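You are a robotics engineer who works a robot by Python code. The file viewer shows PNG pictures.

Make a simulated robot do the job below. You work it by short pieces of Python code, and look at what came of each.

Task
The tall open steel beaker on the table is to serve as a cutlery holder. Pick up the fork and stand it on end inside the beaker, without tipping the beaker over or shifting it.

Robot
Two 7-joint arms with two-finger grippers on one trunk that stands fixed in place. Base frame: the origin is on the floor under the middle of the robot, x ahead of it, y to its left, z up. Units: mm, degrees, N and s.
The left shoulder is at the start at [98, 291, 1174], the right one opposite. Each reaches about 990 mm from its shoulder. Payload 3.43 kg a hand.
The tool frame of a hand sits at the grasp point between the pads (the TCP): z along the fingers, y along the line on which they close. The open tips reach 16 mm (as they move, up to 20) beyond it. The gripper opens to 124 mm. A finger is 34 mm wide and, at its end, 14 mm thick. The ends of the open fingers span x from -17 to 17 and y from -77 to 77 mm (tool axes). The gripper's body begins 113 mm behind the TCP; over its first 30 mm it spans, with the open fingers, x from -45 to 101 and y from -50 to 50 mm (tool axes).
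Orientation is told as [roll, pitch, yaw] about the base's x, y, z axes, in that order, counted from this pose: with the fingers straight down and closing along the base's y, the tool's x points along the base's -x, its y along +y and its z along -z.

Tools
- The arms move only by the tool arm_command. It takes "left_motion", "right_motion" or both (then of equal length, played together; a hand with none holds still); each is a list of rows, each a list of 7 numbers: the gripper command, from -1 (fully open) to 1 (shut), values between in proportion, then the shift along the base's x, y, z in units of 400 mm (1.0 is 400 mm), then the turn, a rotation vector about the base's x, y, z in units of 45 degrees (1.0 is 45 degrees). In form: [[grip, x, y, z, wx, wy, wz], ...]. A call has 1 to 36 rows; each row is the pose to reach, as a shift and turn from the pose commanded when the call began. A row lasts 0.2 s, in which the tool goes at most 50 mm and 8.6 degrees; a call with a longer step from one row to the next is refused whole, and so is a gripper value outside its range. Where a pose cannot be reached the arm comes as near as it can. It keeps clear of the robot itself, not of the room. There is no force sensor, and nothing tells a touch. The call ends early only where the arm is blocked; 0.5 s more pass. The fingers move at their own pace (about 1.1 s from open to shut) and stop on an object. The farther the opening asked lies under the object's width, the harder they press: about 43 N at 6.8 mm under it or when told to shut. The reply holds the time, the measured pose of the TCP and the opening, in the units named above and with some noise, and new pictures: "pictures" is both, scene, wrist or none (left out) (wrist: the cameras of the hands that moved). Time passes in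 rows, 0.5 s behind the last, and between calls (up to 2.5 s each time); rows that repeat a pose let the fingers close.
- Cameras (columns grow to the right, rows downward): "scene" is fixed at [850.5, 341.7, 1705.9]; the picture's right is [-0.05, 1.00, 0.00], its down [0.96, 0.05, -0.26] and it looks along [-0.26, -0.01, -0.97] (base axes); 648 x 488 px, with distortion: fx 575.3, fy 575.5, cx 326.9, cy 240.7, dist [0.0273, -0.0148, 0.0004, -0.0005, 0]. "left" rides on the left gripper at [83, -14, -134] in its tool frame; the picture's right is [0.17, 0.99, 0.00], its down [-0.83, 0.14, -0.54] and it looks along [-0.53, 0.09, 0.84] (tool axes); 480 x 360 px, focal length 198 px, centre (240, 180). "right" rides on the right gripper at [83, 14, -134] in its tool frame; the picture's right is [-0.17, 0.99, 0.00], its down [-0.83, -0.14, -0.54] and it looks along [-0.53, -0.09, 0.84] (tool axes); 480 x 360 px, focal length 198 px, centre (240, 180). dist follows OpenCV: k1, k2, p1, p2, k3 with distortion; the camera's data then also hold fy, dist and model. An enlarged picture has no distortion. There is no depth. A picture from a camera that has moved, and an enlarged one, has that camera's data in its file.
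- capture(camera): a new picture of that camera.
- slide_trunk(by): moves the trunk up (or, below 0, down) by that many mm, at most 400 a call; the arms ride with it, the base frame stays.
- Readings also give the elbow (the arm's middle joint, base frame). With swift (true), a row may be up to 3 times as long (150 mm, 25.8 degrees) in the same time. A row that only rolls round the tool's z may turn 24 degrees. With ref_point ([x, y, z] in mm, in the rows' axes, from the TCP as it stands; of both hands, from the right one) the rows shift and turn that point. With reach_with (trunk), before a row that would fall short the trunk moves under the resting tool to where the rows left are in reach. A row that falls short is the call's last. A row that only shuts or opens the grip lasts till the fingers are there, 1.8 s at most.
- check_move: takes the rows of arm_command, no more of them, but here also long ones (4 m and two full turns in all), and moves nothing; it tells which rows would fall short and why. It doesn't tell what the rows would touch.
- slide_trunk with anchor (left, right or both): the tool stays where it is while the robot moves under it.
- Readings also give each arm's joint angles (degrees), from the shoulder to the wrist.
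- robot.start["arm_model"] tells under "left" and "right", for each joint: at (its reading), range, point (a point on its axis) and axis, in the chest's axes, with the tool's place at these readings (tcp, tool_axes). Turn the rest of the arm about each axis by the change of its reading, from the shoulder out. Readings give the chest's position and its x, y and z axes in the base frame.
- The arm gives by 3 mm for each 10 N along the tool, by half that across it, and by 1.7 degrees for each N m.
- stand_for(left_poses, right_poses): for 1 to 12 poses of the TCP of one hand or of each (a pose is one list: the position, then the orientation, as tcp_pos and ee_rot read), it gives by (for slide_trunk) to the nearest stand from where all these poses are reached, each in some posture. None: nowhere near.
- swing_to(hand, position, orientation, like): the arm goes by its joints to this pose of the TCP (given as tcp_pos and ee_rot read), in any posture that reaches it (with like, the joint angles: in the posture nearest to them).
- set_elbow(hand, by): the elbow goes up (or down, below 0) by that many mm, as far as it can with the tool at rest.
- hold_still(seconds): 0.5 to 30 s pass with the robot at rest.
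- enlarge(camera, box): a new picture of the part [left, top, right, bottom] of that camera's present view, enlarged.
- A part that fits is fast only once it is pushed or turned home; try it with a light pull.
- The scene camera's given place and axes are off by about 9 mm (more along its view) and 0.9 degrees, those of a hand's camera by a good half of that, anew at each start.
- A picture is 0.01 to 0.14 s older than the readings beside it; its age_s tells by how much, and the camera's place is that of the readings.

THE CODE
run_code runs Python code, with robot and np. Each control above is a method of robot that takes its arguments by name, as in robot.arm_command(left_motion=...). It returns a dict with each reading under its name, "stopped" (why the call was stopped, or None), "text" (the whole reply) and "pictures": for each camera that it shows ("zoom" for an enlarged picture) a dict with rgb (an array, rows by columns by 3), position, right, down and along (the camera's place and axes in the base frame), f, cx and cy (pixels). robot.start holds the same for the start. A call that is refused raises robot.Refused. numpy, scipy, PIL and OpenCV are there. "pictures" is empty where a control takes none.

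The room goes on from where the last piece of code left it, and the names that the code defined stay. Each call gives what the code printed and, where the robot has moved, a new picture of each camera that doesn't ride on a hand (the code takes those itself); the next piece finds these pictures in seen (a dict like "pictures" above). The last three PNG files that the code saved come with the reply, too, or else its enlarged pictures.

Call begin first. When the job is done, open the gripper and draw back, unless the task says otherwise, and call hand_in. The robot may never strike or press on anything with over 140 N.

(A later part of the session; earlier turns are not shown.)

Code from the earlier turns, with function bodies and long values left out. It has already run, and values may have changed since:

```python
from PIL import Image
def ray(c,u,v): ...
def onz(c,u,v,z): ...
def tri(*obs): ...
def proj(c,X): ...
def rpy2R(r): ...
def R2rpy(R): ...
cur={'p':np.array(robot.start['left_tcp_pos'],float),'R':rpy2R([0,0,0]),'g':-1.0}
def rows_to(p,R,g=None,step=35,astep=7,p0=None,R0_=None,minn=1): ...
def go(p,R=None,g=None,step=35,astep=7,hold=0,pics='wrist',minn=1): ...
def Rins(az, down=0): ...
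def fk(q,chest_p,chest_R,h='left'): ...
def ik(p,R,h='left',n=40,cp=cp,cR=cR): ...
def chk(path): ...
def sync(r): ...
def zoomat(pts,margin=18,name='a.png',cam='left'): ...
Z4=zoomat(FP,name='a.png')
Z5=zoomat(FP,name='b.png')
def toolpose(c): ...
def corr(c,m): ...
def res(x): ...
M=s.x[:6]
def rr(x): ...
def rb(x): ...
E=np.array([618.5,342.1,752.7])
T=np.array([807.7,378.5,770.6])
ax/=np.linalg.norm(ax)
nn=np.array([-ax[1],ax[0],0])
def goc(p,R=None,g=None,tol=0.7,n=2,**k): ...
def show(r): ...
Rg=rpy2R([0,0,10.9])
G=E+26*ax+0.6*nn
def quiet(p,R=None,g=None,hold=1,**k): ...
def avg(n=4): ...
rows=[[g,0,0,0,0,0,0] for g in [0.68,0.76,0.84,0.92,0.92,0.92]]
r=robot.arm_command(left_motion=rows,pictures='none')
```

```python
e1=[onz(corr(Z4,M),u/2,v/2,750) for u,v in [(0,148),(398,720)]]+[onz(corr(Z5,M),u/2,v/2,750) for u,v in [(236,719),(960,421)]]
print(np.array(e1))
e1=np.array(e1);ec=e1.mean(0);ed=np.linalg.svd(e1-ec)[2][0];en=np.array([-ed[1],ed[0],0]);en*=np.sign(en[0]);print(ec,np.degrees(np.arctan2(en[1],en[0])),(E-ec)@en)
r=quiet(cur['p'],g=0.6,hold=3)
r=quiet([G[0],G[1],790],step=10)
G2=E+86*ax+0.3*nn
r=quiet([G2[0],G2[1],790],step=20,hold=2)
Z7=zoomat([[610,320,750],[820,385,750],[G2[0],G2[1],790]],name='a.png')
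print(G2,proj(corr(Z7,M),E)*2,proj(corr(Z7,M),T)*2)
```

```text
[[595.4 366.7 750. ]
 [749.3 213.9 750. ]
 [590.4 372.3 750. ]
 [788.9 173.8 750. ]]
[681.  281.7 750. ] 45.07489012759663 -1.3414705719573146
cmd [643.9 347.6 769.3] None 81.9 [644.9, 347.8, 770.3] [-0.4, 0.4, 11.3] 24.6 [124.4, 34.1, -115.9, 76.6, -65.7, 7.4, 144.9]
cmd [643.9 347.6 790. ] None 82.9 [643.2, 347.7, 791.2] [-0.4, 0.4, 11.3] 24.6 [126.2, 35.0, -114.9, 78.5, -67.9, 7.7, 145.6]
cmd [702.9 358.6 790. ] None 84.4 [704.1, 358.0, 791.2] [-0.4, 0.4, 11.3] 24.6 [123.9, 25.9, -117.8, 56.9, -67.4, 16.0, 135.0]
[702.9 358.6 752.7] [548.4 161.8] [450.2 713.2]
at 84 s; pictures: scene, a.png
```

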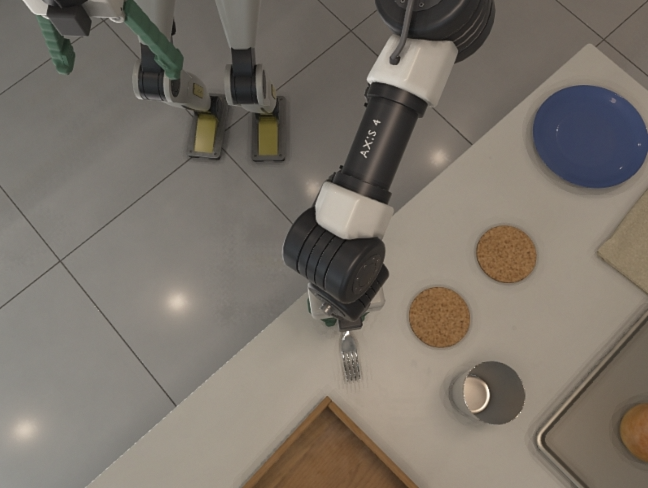

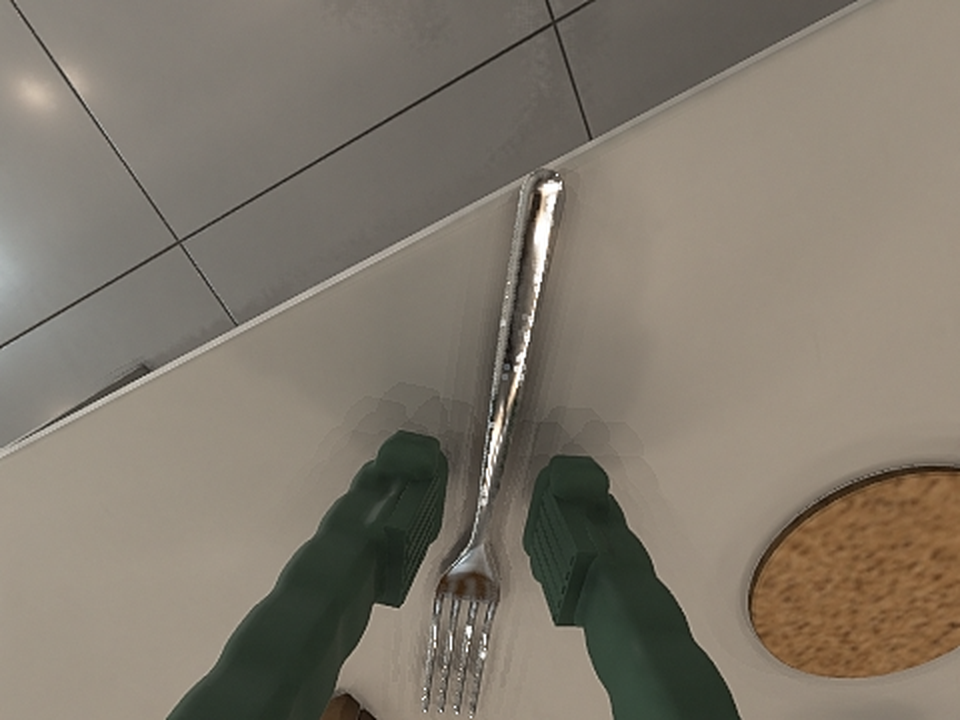

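```python
G2=E+90*ax+0.3*nn
r=quiet([G2[0],G2[1],773],step=8,hold=1)
r=quiet([G2[0],G2[1],769],step=8,hold=2)
rows=[[g,0,0,0,0,0,0] for g in [0.7,0.8,0.9,1,1,1]]
r=robot.arm_command(left_motion=rows,pictures='none');cur['g']=1.0;show(r)
Z=zoomat([[610,320,750],[820,385,750],[G2[0],G2[1],775]],name='a.png')
r=quiet([G2[0],G2[1],781],step=4,hold=2)
Z=zoomat([[610,320,762],[820,385,762],[G2[0],G2[1],787]],name='b.png')
```

```text
cmd [706.8 359.4 773. ] None 85.3 [709.8, 359.0, 773.3] [-0.3, 0.5, 11.3] 24.6 [121.9, 24.2, -118.4, 52.7, -66.3, 17.0, 133.4]
cmd [706.8 359.4 769. ] None 86.0 [709.0, 359.2, 769.8] [-0.3, 0.4, 11.3] 24.6 [121.6, 24.4, -118.2, 53.1, -66.0, 16.5, 133.6]
None 88.2 [709.1, 358.7, 774.4] [-0.6, 0.2, 11.0] 5.7 [121.9, 24.6, -118.1, 53.5, -66.0, 16.4, 133.5]
cmd [706.8 359.4 781. ] None 89.4 [707.8, 359.7, 781.9] [-0.4, 0.5, 11.3] 0.1 [122.6, 25.0, -117.7, 54.2, -67.0, 16.3, 133.7]
at 89 s; pictures: scene, a.png, b.png
```

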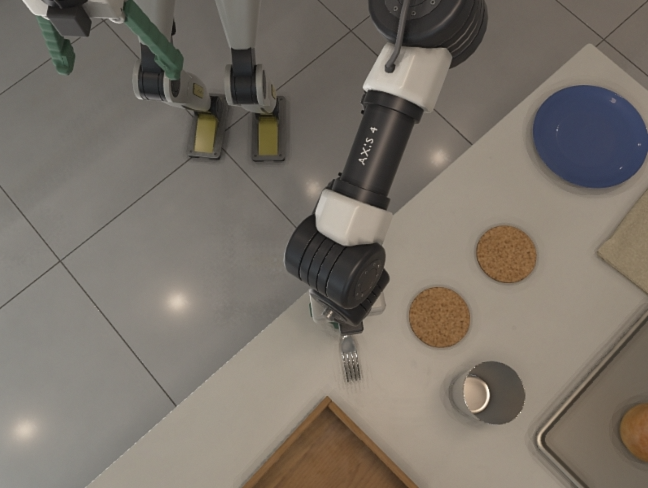

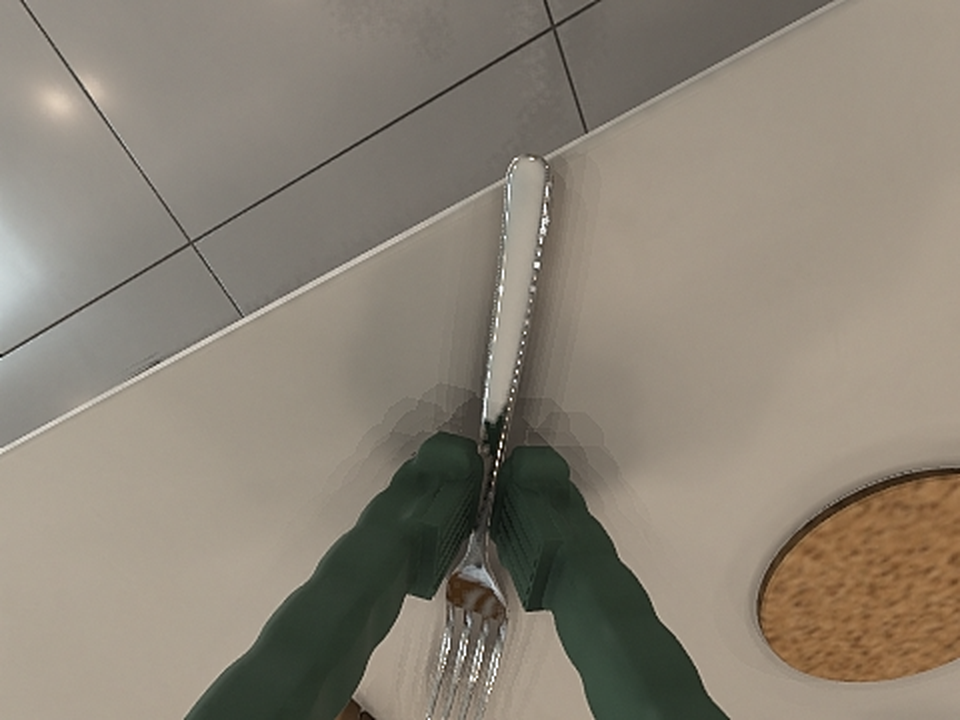

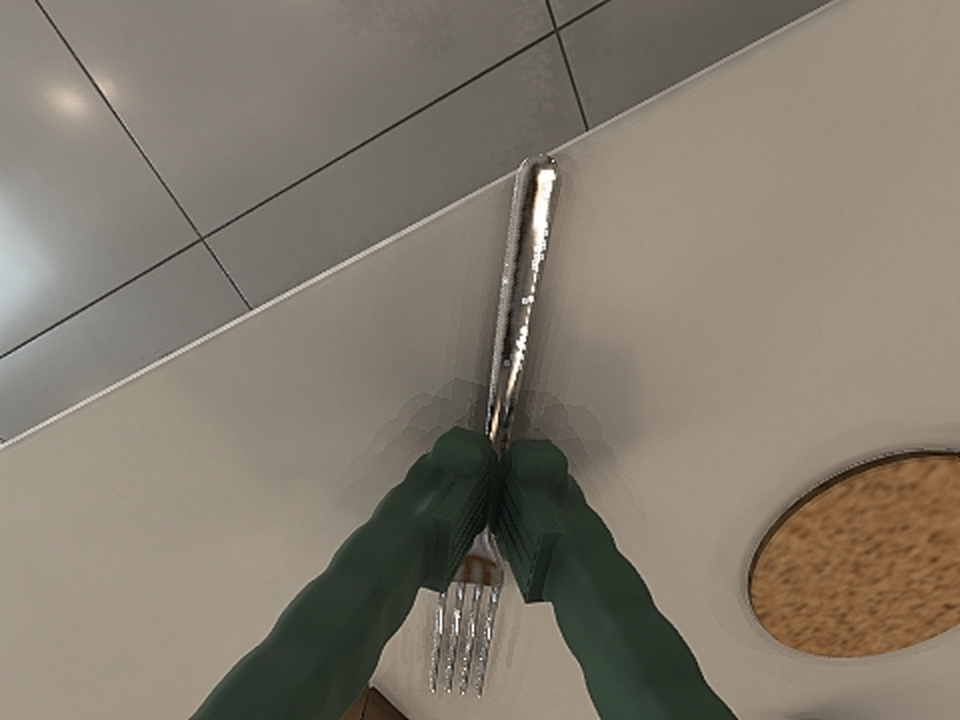

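```python
r=quiet([G2[0],G2[1],850],g=0.85,step=20)
Z8=zoomat([[610,320,750],[820,385,750]],name='b.png')
r=quiet([720,370,1000],rpy2R([0,-25,5]))
r=quiet([790,350,1300],rpy2R([0,-85,0]),hold=2)
r=robot.capture(camera='scene');c=r['pictures']['scene'];uv=proj(c,cur['p']);print(uv)
r=robot.enlarge(camera='scene',box=[int(uv[0]-70),int(uv[1]-70),int(uv[0]+70),int(uv[1]+40)]);zz=r['pictures']['zoom'];Image.fromarray(zz['rgb']).resize((1296,976),Image.LANCZOS).save('a.png');print(zz['f'],np.linalg.norm(cur['p']-zz['position']))
```

```text
cmd [706.8 359.4 850. ] None 90.8 [709.4, 359.5, 849.1] [-0.4, 0.5, 11.3] 10.1 [129.4, 26.4, -117.4, 58.4, -72.1, 18.3, 134.6]
cmd [ 720.  370. 1000.] None 92.4 [722.9, 368.7, 998.9] [-0.3, -24.8, 5.3] 10.1 [144.9, 43.2, -110.6, 91.7, -69.2, -3.7, 143.2]
cmd [ 790.  350. 1300.] None 94.8 [793.5, 348.7, 1300.3] [-0.9, -84.5, 0.6] 10.1 [150.1, 56.6, -100.8, 109.5, -34.2, -44.2, 122.0]
[343.  306.6]
2553.8 410.46796464523277
at 95 s; pictures: scene, b.png, a.png
```

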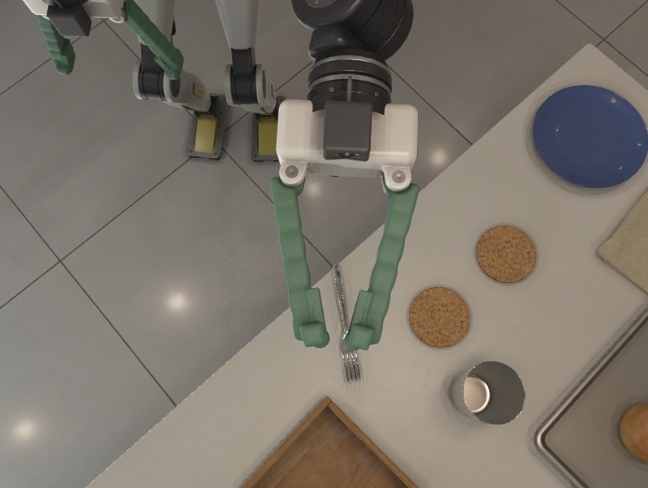

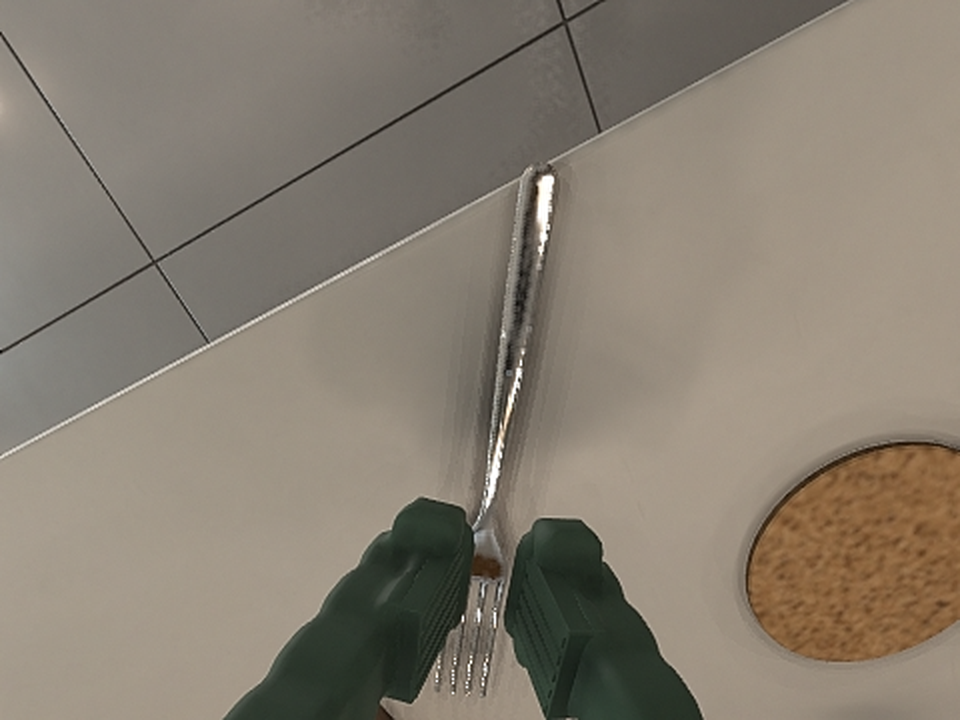

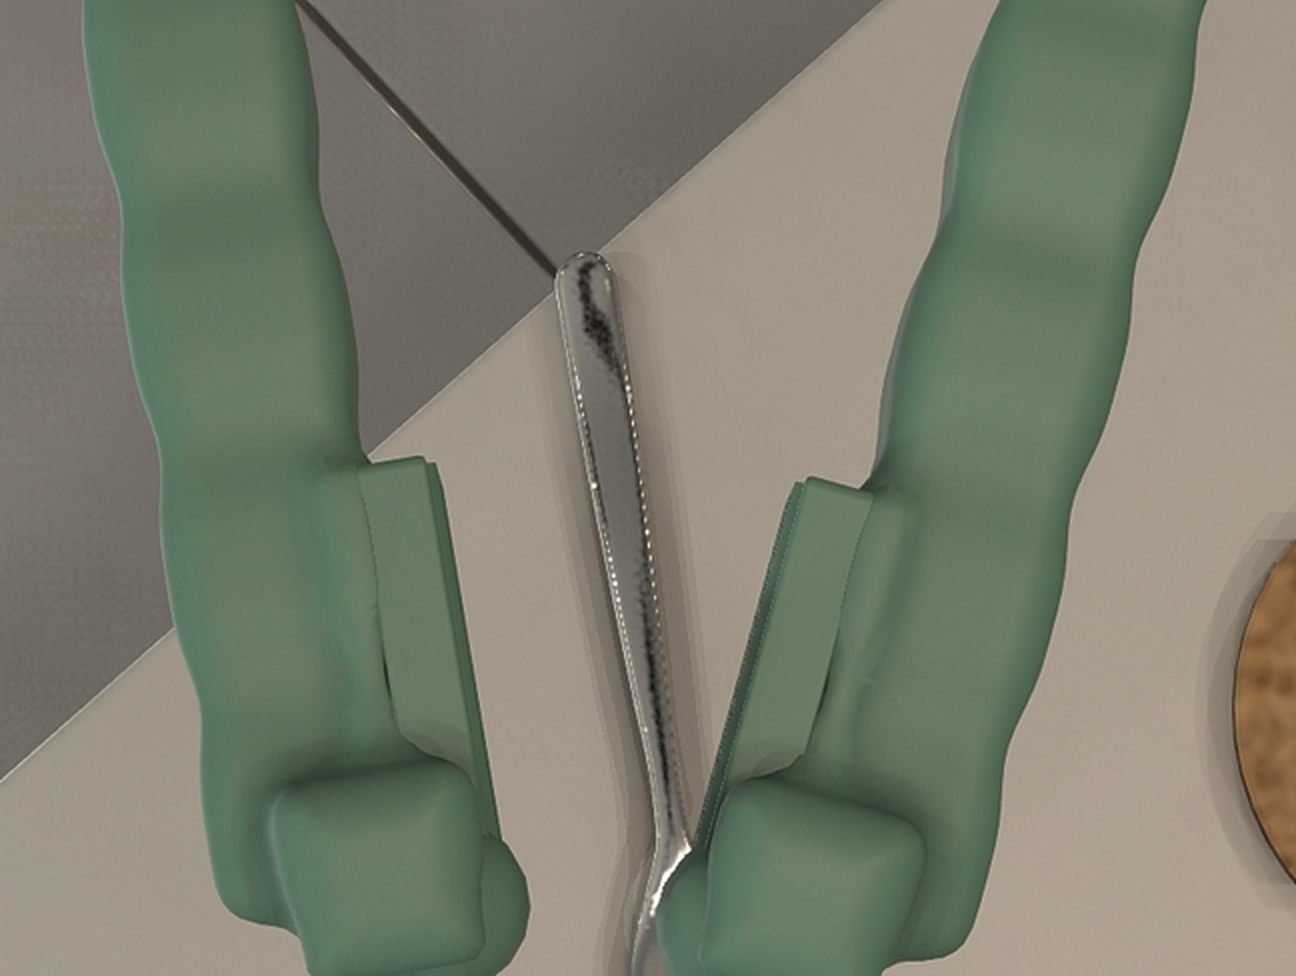

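```python
r=robot.enlarge(camera='scene',box=[285,280,393,361]);zz=r['pictures']['zoom'];Image.fromarray(zz['rgb']).resize((1296,976),Image.LANCZOS).save('a.png');print(zz['f'],2*zz['f']/405,'px/mm')
r=robot.enlarge(camera='left',box=[205,150,275,215]);Image.fromarray(r['pictures']['zoom']['rgb']).resize((960,720),Image.LANCZOS).save('b.png')
r=robot.capture(camera='right');c=r['pictures']['right'];print(proj(c,cur['p']))
```

```text
3452.5 17.049382716049383 px/mm
[869.7 867.7]
at 95 s; pictures: a.png, b.png
```

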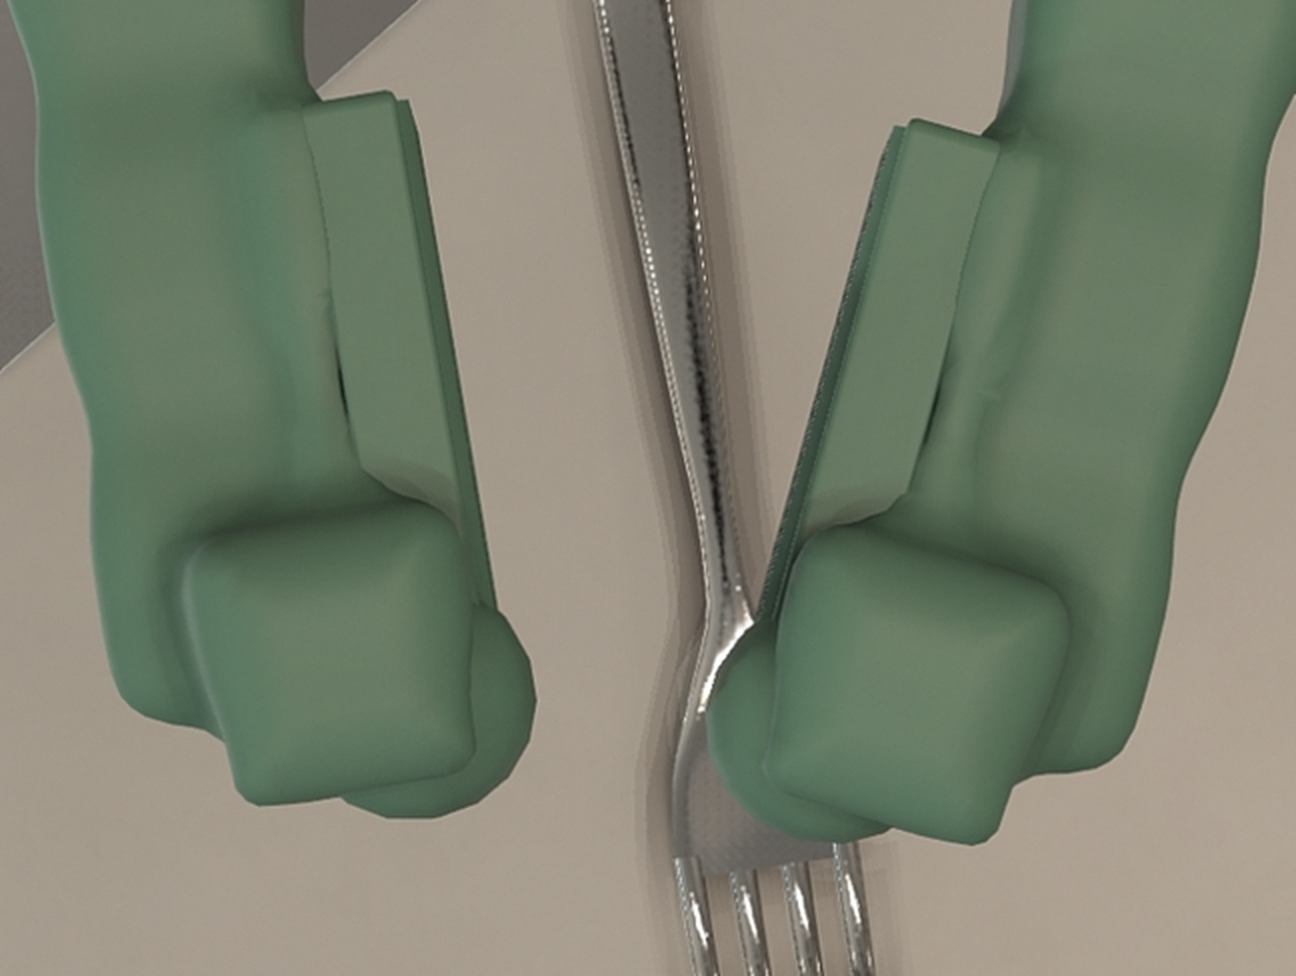

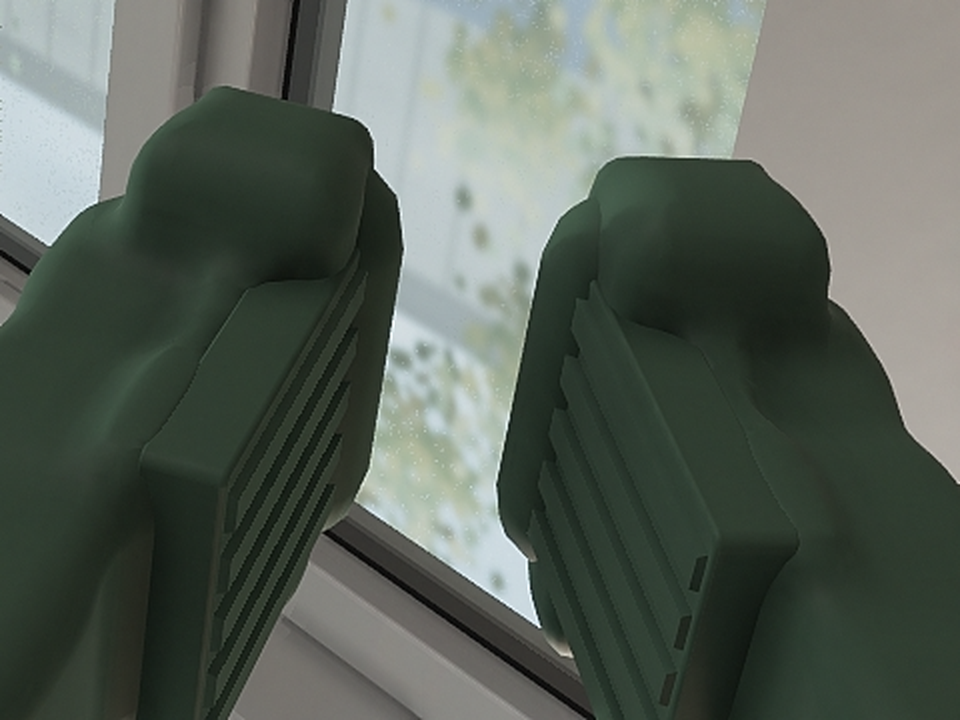

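```python
r=quiet([720,370,1000],rpy2R([0,-25,5]),g=0.7)
r=quiet([715,360,830],Rg,hold=2)
Z9=zoomat([[610,320,750],[820,385,750]],name='a.png')
c=corr(Z8,M);E2=onz(c,541/2,164/2,752.7);T2=(onz(c,437/2,692/2,770.6)+onz(c,484/2,696/2,770.6))/2;print(E2,T2)
a2=(T2-E2)*[1,1,0];a2/=np.linalg.norm(a2);print(np.degrees(np.arctan2(a2[1],a2[0])))
G3=E2+103*a2;print(G3)
r=quiet([G3[0],G3[1],785],step=15,hold=2)
sync(r);r=quiet([G3[0],G3[1],774],Rg,step=6,hold=2)
Z=zoomat([[660,335,750],[790,385,750],[G3[0],G3[1],775]],name='b.png')
```

```text
cmd [ 720.  370. 1000.] None 97.2 [721.7, 369.2, 1001.4] [-0.4, -24.6, 5.5] 18.7 [141.3, 43.9, -105.8, 90.9, -71.7, -5.7, 141.9]
cmd [715. 360. 830.] None 98.7 [718.5, 362.0, 830.5] [-0.3, 0.3, 10.9] 18.7 [126.7, 25.0, -114.6, 52.7, -73.4, 16.8, 130.3]
[620.9 341.2 752.7] [808.6 380.2 770.6]
11.729060921779174
[721.7 362.2 752.7]
cmd [721.7 362.2 785. ] None 100.1 [723.9, 362.5, 784.5] [-0.2, 0.2, 10.9] 18.7 [121.9, 22.5, -115.2, 47.0, -70.1, 16.7, 128.4]
cmd [721.7 362.2 774. ] None 100.9 [722.0, 362.1, 775.0] [-0.2, 0.2, 10.9] 18.7 [120.9, 22.7, -114.9, 47.2, -69.3, 16.0, 128.6]
at 101 s; pictures: scene, a.png, b.png
```

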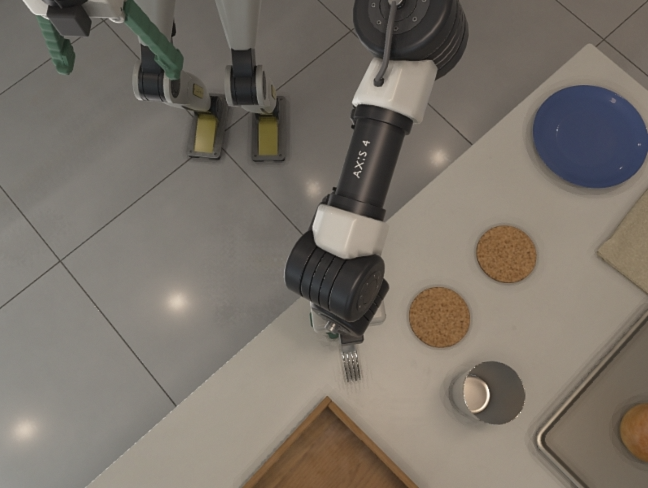

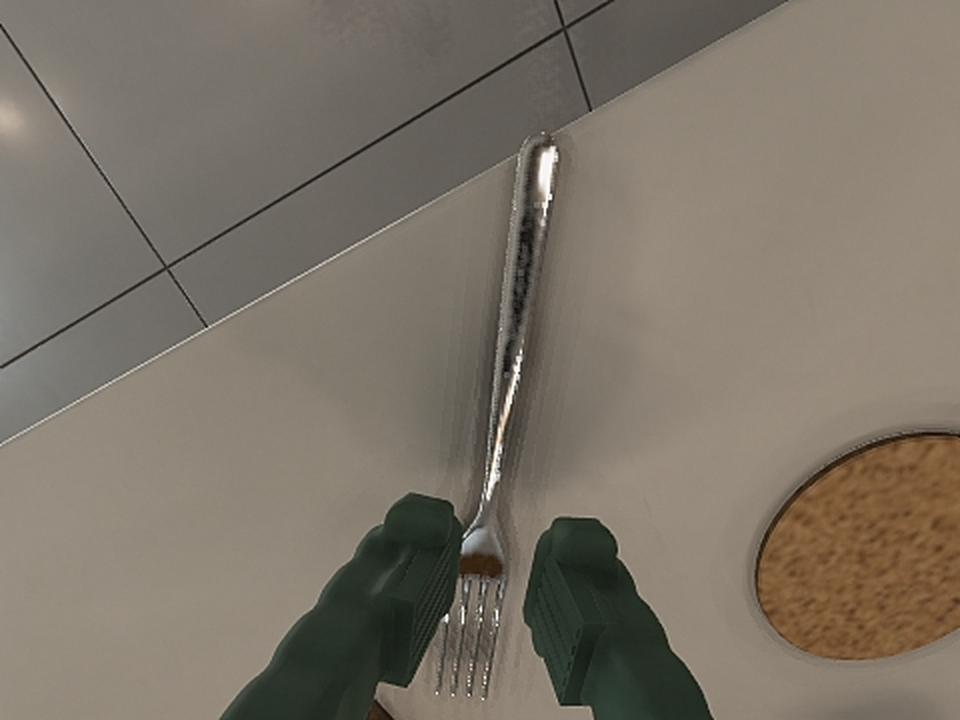

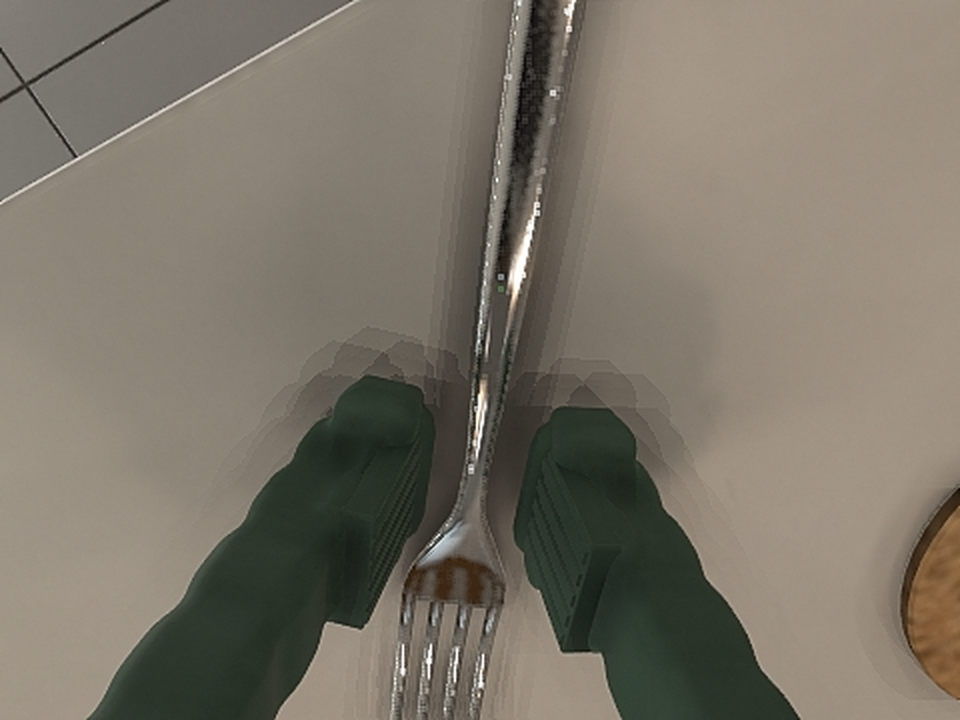

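```python
G3=E2+101*a2
r=quiet([G3[0],G3[1],768],step=4,hold=2)
rows=[[g,0,0,0,0,0,0] for g in [0.78,0.84,0.89,0.94,0.94,0.94]]
r=robot.arm_command(left_motion=rows,pictures='none');cur['g']=0.94;show(r)
Z=zoomat([[615,335,750],[815,385,770],[G3[0],G3[1],775]],name='a.png')
```

```text
cmd [719.8 361.8 768. ] None 101.8 [719.5, 361.0, 769.2] [-0.2, 0.2, 10.9] 18.7 [120.4, 23.0, -114.6, 47.7, -69.0, 15.4, 128.9]
None 103.6 [719.1, 360.8, 770.9] [-0.3, 0.2, 10.8] 6.9 [120.5, 23.0, -114.6, 47.8, -69.0, 15.5, 128.9]
at 104 s; pictures: scene, a.png
```

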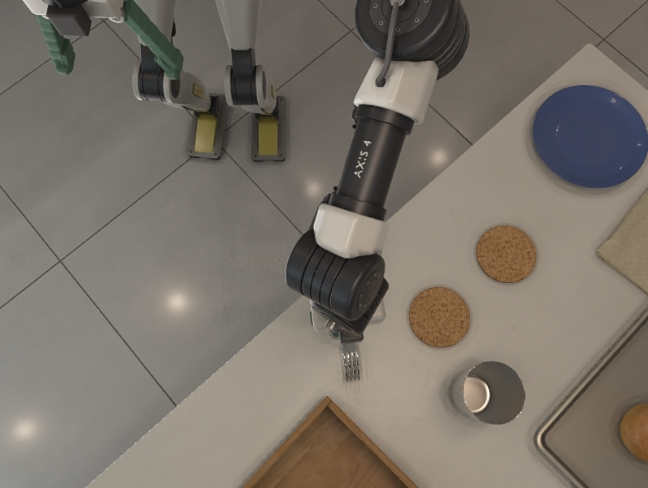

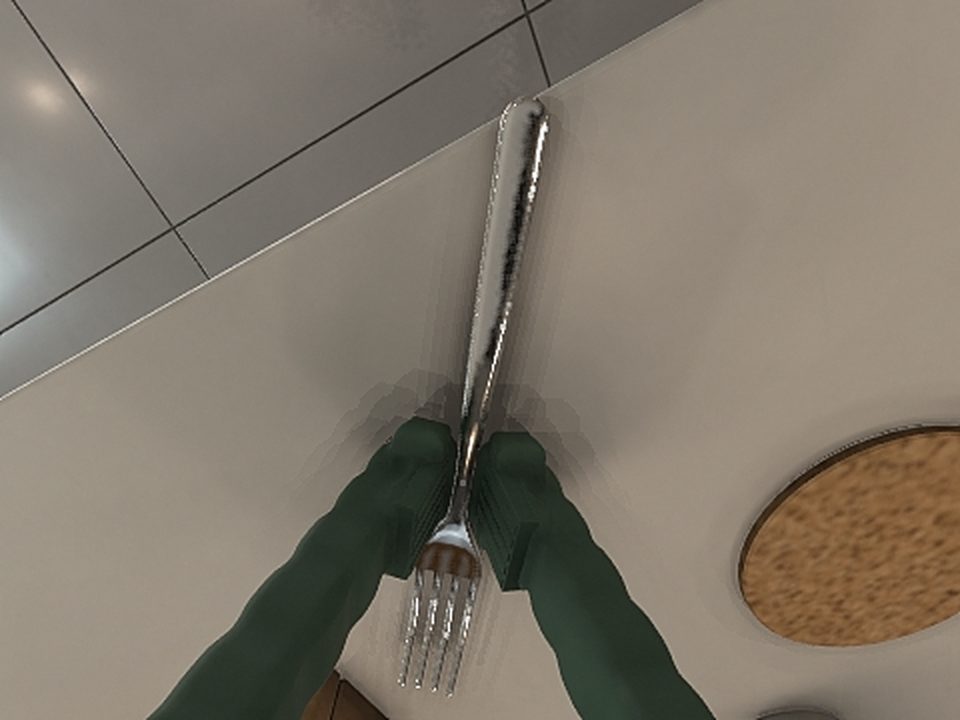

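```python
r=quiet([G3[0],G3[1],776],step=3,hold=2)
Z=zoomat([[615,335,755],[815,385,775],[G3[0],G3[1],780]],name='a.png')
```

```text
cmd [719.8 361.8 776. ] None 104.7 [718.9, 360.8, 777.5] [0.0, 0.2, 10.9] 3.7 [121.2, 23.0, -114.4, 48.3, -69.9, 15.2, 129.1]
at 105 s; pictures: scene, a.png
```

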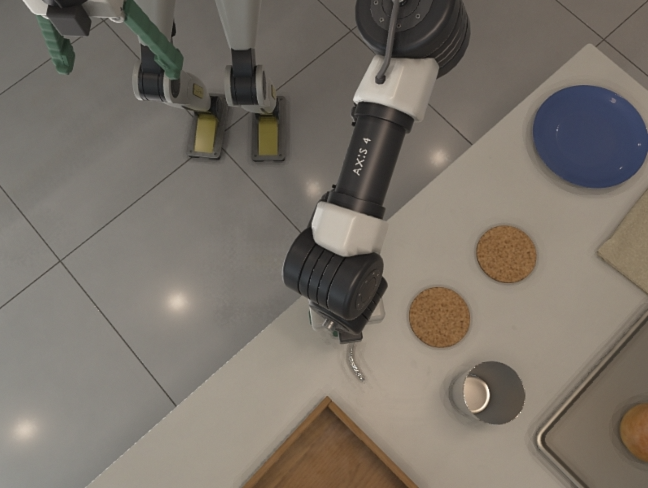

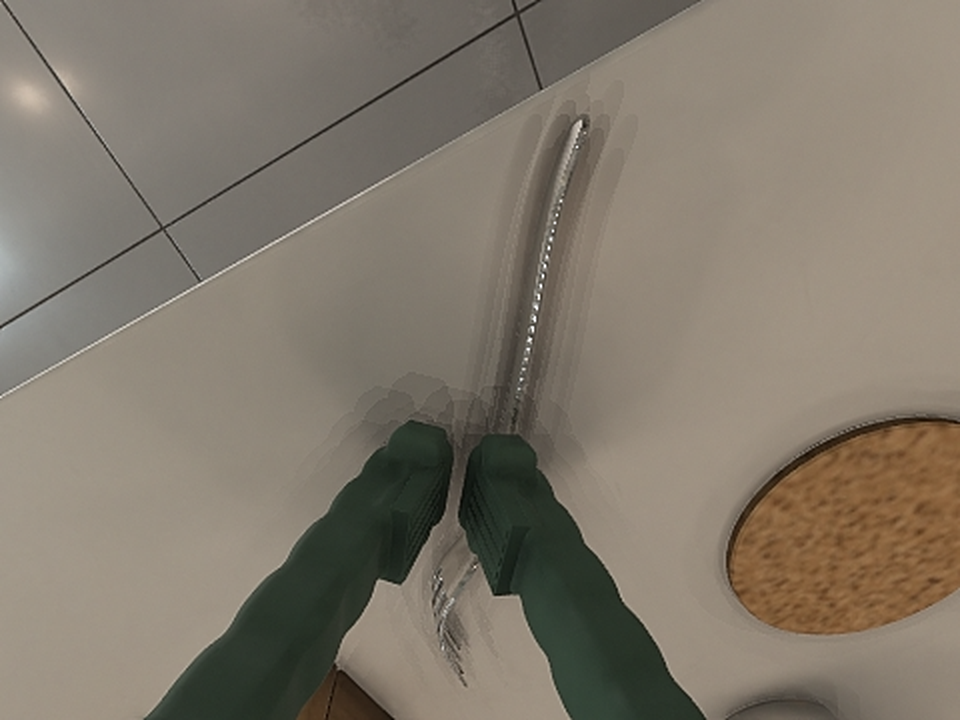

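```python
r=robot.enlarge(camera='scene',box=[300,310,408,391]);Image.fromarray(r['pictures']['zoom']['rgb']).save('a.png')
Zr=zoomat([[615,335,755],[815,385,775],[720,360,790]],name='b.png',cam='right',margin=8)
Z=zoomat([[690,350,755],[815,385,765]],name='c.png',margin=8)
```

```text
at 105 s; pictures: a.png, b.png, c.png
```

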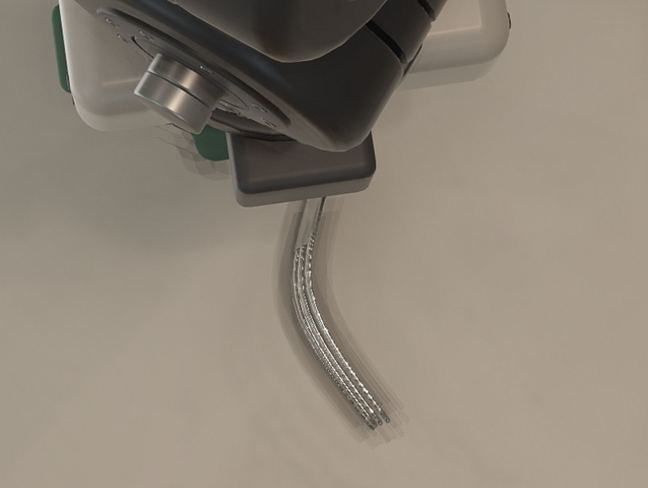

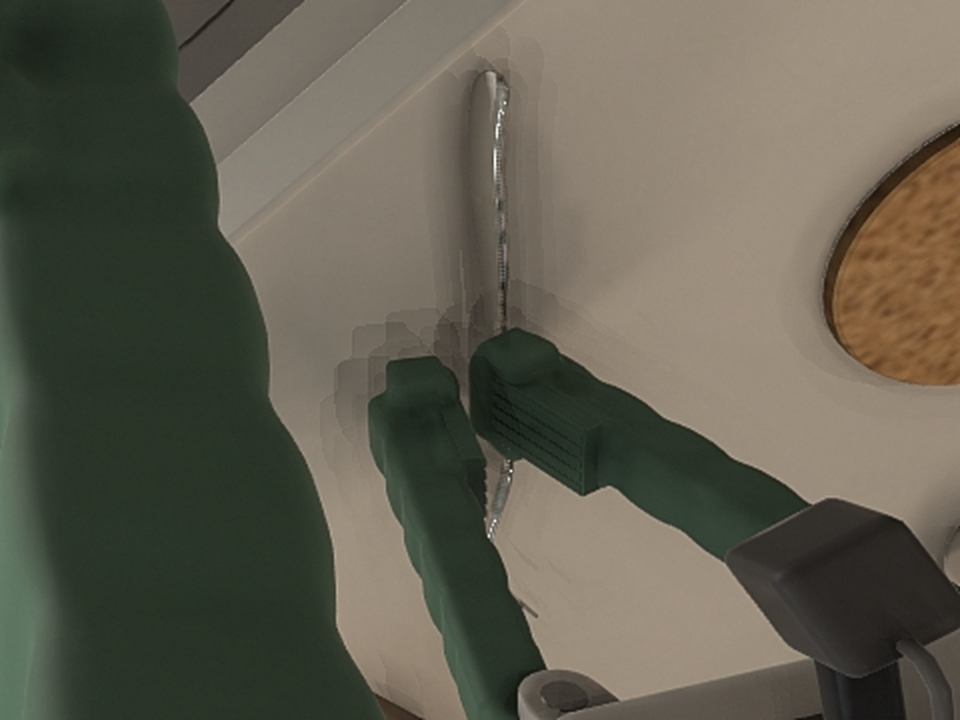

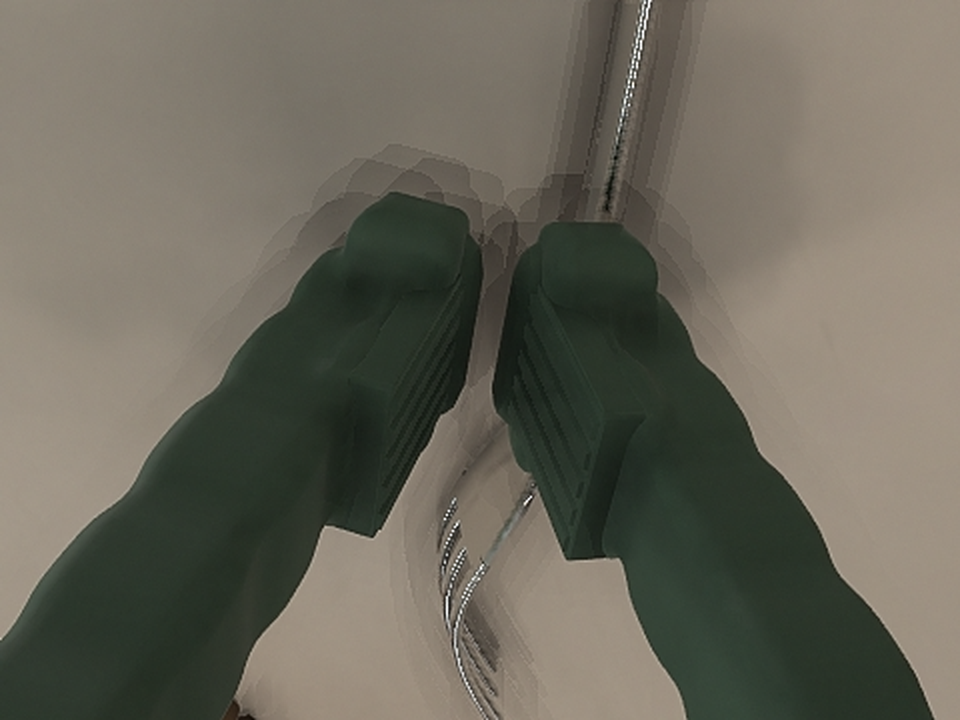

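```python
r=quiet([G3[0],G3[1],786],step=1.5,hold=2)
r=quiet([G3[0],G3[1],830],step=15,hold=3)
Z10=zoomat([[610,320,750],[820,395,760]],name='a.png')
```

```text
cmd [719.8 361.8 786. ] None 106.6 [718.6, 359.9, 786.7] [0.0, 0.1, 11.0] 3.7 [122.1, 23.9, -113.7, 49.9, -70.8, 14.7, 129.5]
cmd [719.8 361.8 830. ] None 107.9 [718.9, 359.1, 830.8] [0.0, 0.2, 11.0] 3.7 [126.8, 24.8, -114.5, 53.3, -73.5, 16.4, 130.9]
at 108 s; pictures: scene, a.png
```

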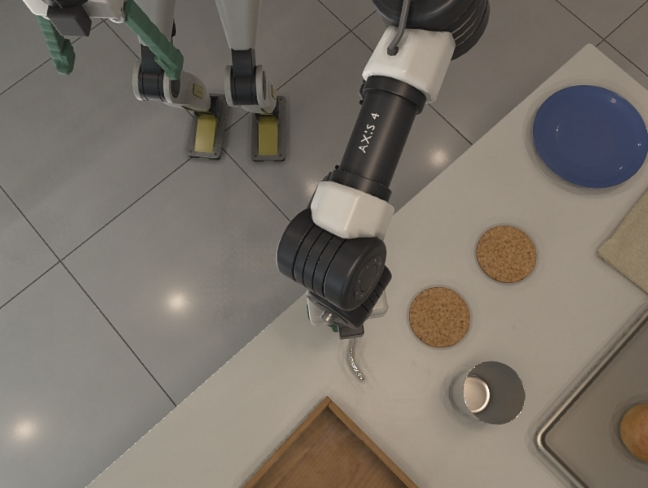

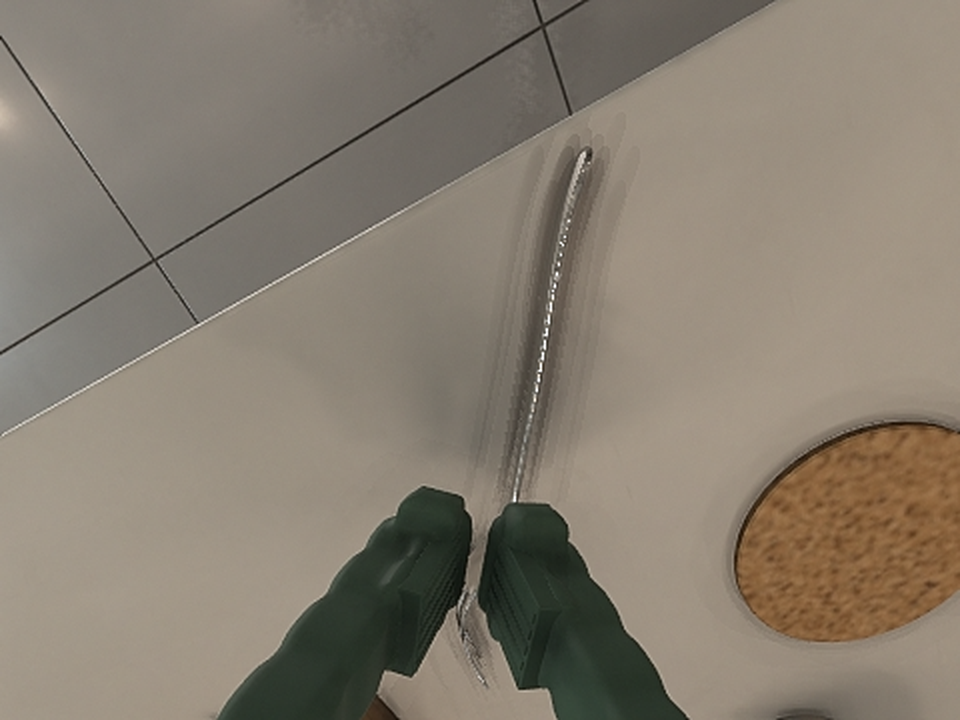

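```python
r=quiet([660,395,835],g=0.3,hold=2)
Z11=zoomat([[610,335,750],[820,395,760]],name='a.png')
r=quiet([650,340,830],g=0.3,hold=2)
Z12=zoomat([[610,335,750],[820,395,760]],name='b.png')
```

```text
cmd [660. 395. 835.] None 109.2 [657.9, 393.5, 837.2] [0.0, 0.1, 10.9] 42.6 [130.5, 37.7, -114.9, 75.1, -72.1, 11.0, 138.6]
cmd [650. 340. 830.] None 110.2 [648.6, 340.8, 830.8] [0.1, 0.1, 10.9] 42.6 [128.8, 34.7, -111.8, 79.2, -72.9, 8.2, 145.7]
at 110 s; pictures: scene, a.png, b.png
```

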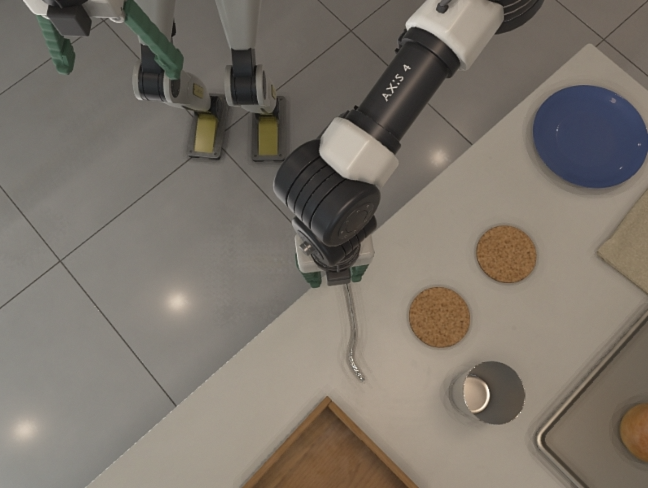

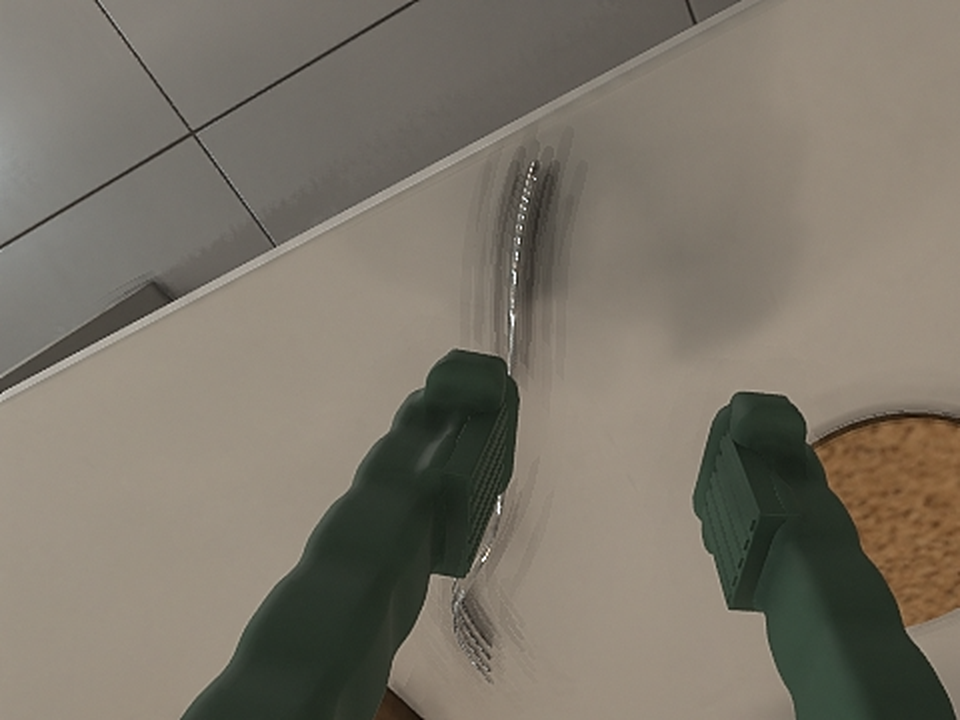

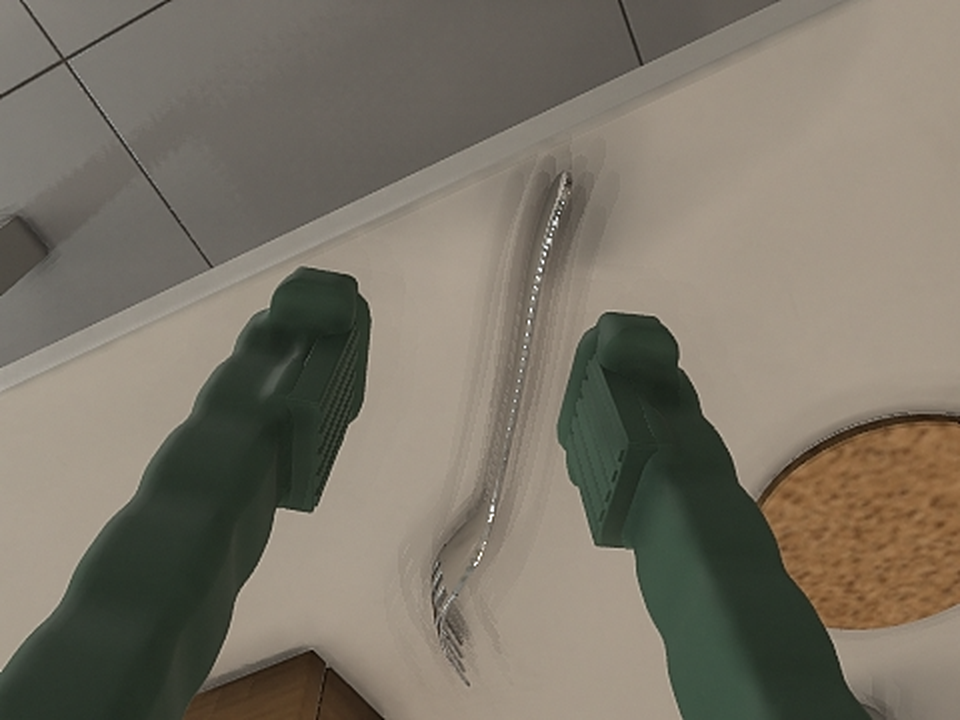

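```python
c10,c11,c12=[corr(z,M) for z in (Z10,Z11,Z12)]
print(tri((c10,585/2,149/2),(c11,535/2,160/2),(c12,566/2,173/2)))
print(tri((c10,487/2,686/2),(c11,491/2,682/2),(c12,468/2,684/2)))
for c,P in [(c10,[(580,175),(566,230),(555,285),(545,340),(533,405)]),(c11,[(530,180),(520,225),(514,280),(511,340)]),(c12,[(562,200),(548,245),(534,300),(524,360),(513,420)])]:
    print([onz(c,u/2-.25,v/2-.25,761)[:2].round(1).tolist() for u,v in P])
```

```text
(array([617.6, 356.3, 755.8]), [0.5, 0.7, 0.7])
(array([804.5, 395. , 773.3]), [0.5, 0.7, 0.7])
[[623.9, 356.3], [637.6, 358.1], [652.2, 361.0], [668.1, 364.4], [688.9, 368.8]]
[[621.1, 356.8], [633.5, 357.5], [649.3, 360.1], [667.7, 364.3]]
[[623.8, 357.2], [636.8, 358.6], [653.5, 361.3], [673.0, 365.9], [694.5, 370.8]]
at 110 s; pictures: none, as the robot has not moved
```

```python
G4=np.array([646,359.3]);Rg2=rpy2R([0,0,10.6])
r=quiet([*G4,790],Rg2,g=0.66,step=15,hold=2)
sync(r);r=quiet([*G4,775],Rg2,step=5,hold=2)
Z=zoomat([[615,345,750],[720,385,760],[*G4,775]],name='a.png')
```

```text
cmd [646.  359.3 790. ] None 111.4 [645.2, 359.2, 791.7] [0.1, 0.2, 11.0] 21.0 [125.6, 35.9, -113.9, 77.7, -68.8, 6.9, 143.4]
cmd [646.  359.3 775. ] None 112.7 [646.6, 358.5, 774.5] [0.1, 0.0, 10.4] 21.0 [123.7, 35.2, -114.1, 75.9, -67.4, 6.4, 142.1]
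at 113 s; pictures: scene, a.png
```

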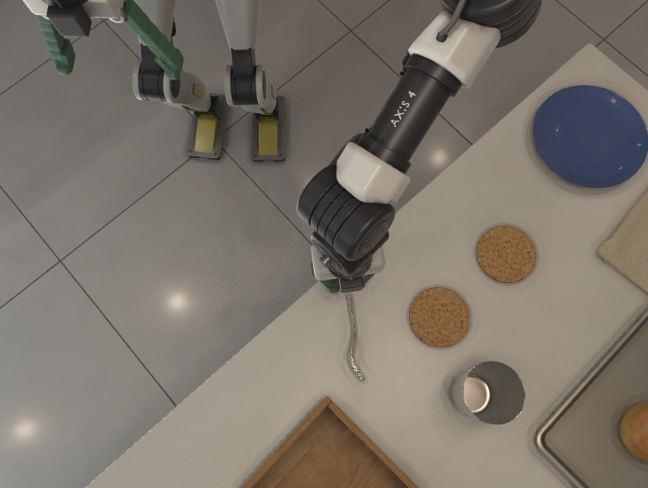

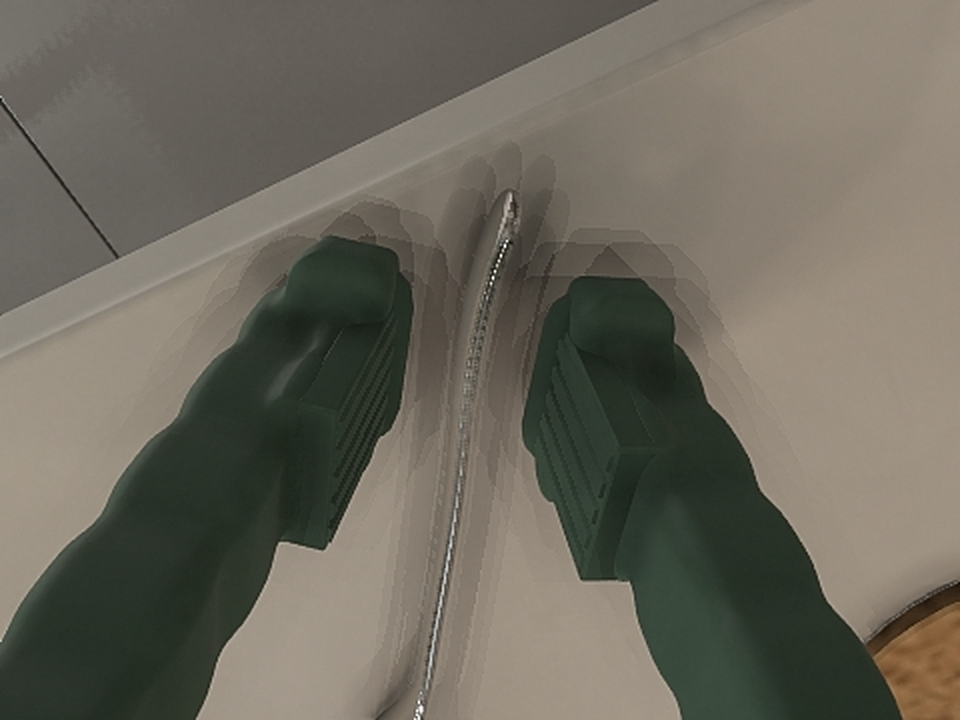

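```python
r=quiet([*G4,768.7],step=3,hold=2)
rows=[[g,0,0,0,0,0,0] for g in [0.74,0.82,0.88,0.94,1,1,1]]
r=robot.arm_command(left_motion=rows,pictures='none');cur['g']=1.0;show(r)
Z=zoomat([[615,345,750],[810,395,770],[*G4,775]],name='a.png')
```

```text
cmd [646.  359.3 768.7] None 113.8 [645.3, 358.1, 768.9] [0.1, 0.0, 10.4] 21.0 [123.0, 35.1, -114.0, 75.8, -67.0, 5.9, 142.2]
None 120.8 [645.3, 358.0, 768.8] [0.1, 0.0, 10.4] 3.0 [123.0, 35.1, -114.0, 75.8, -67.0, 5.9, 142.2]
at 121 s; pictures: scene, a.png
```

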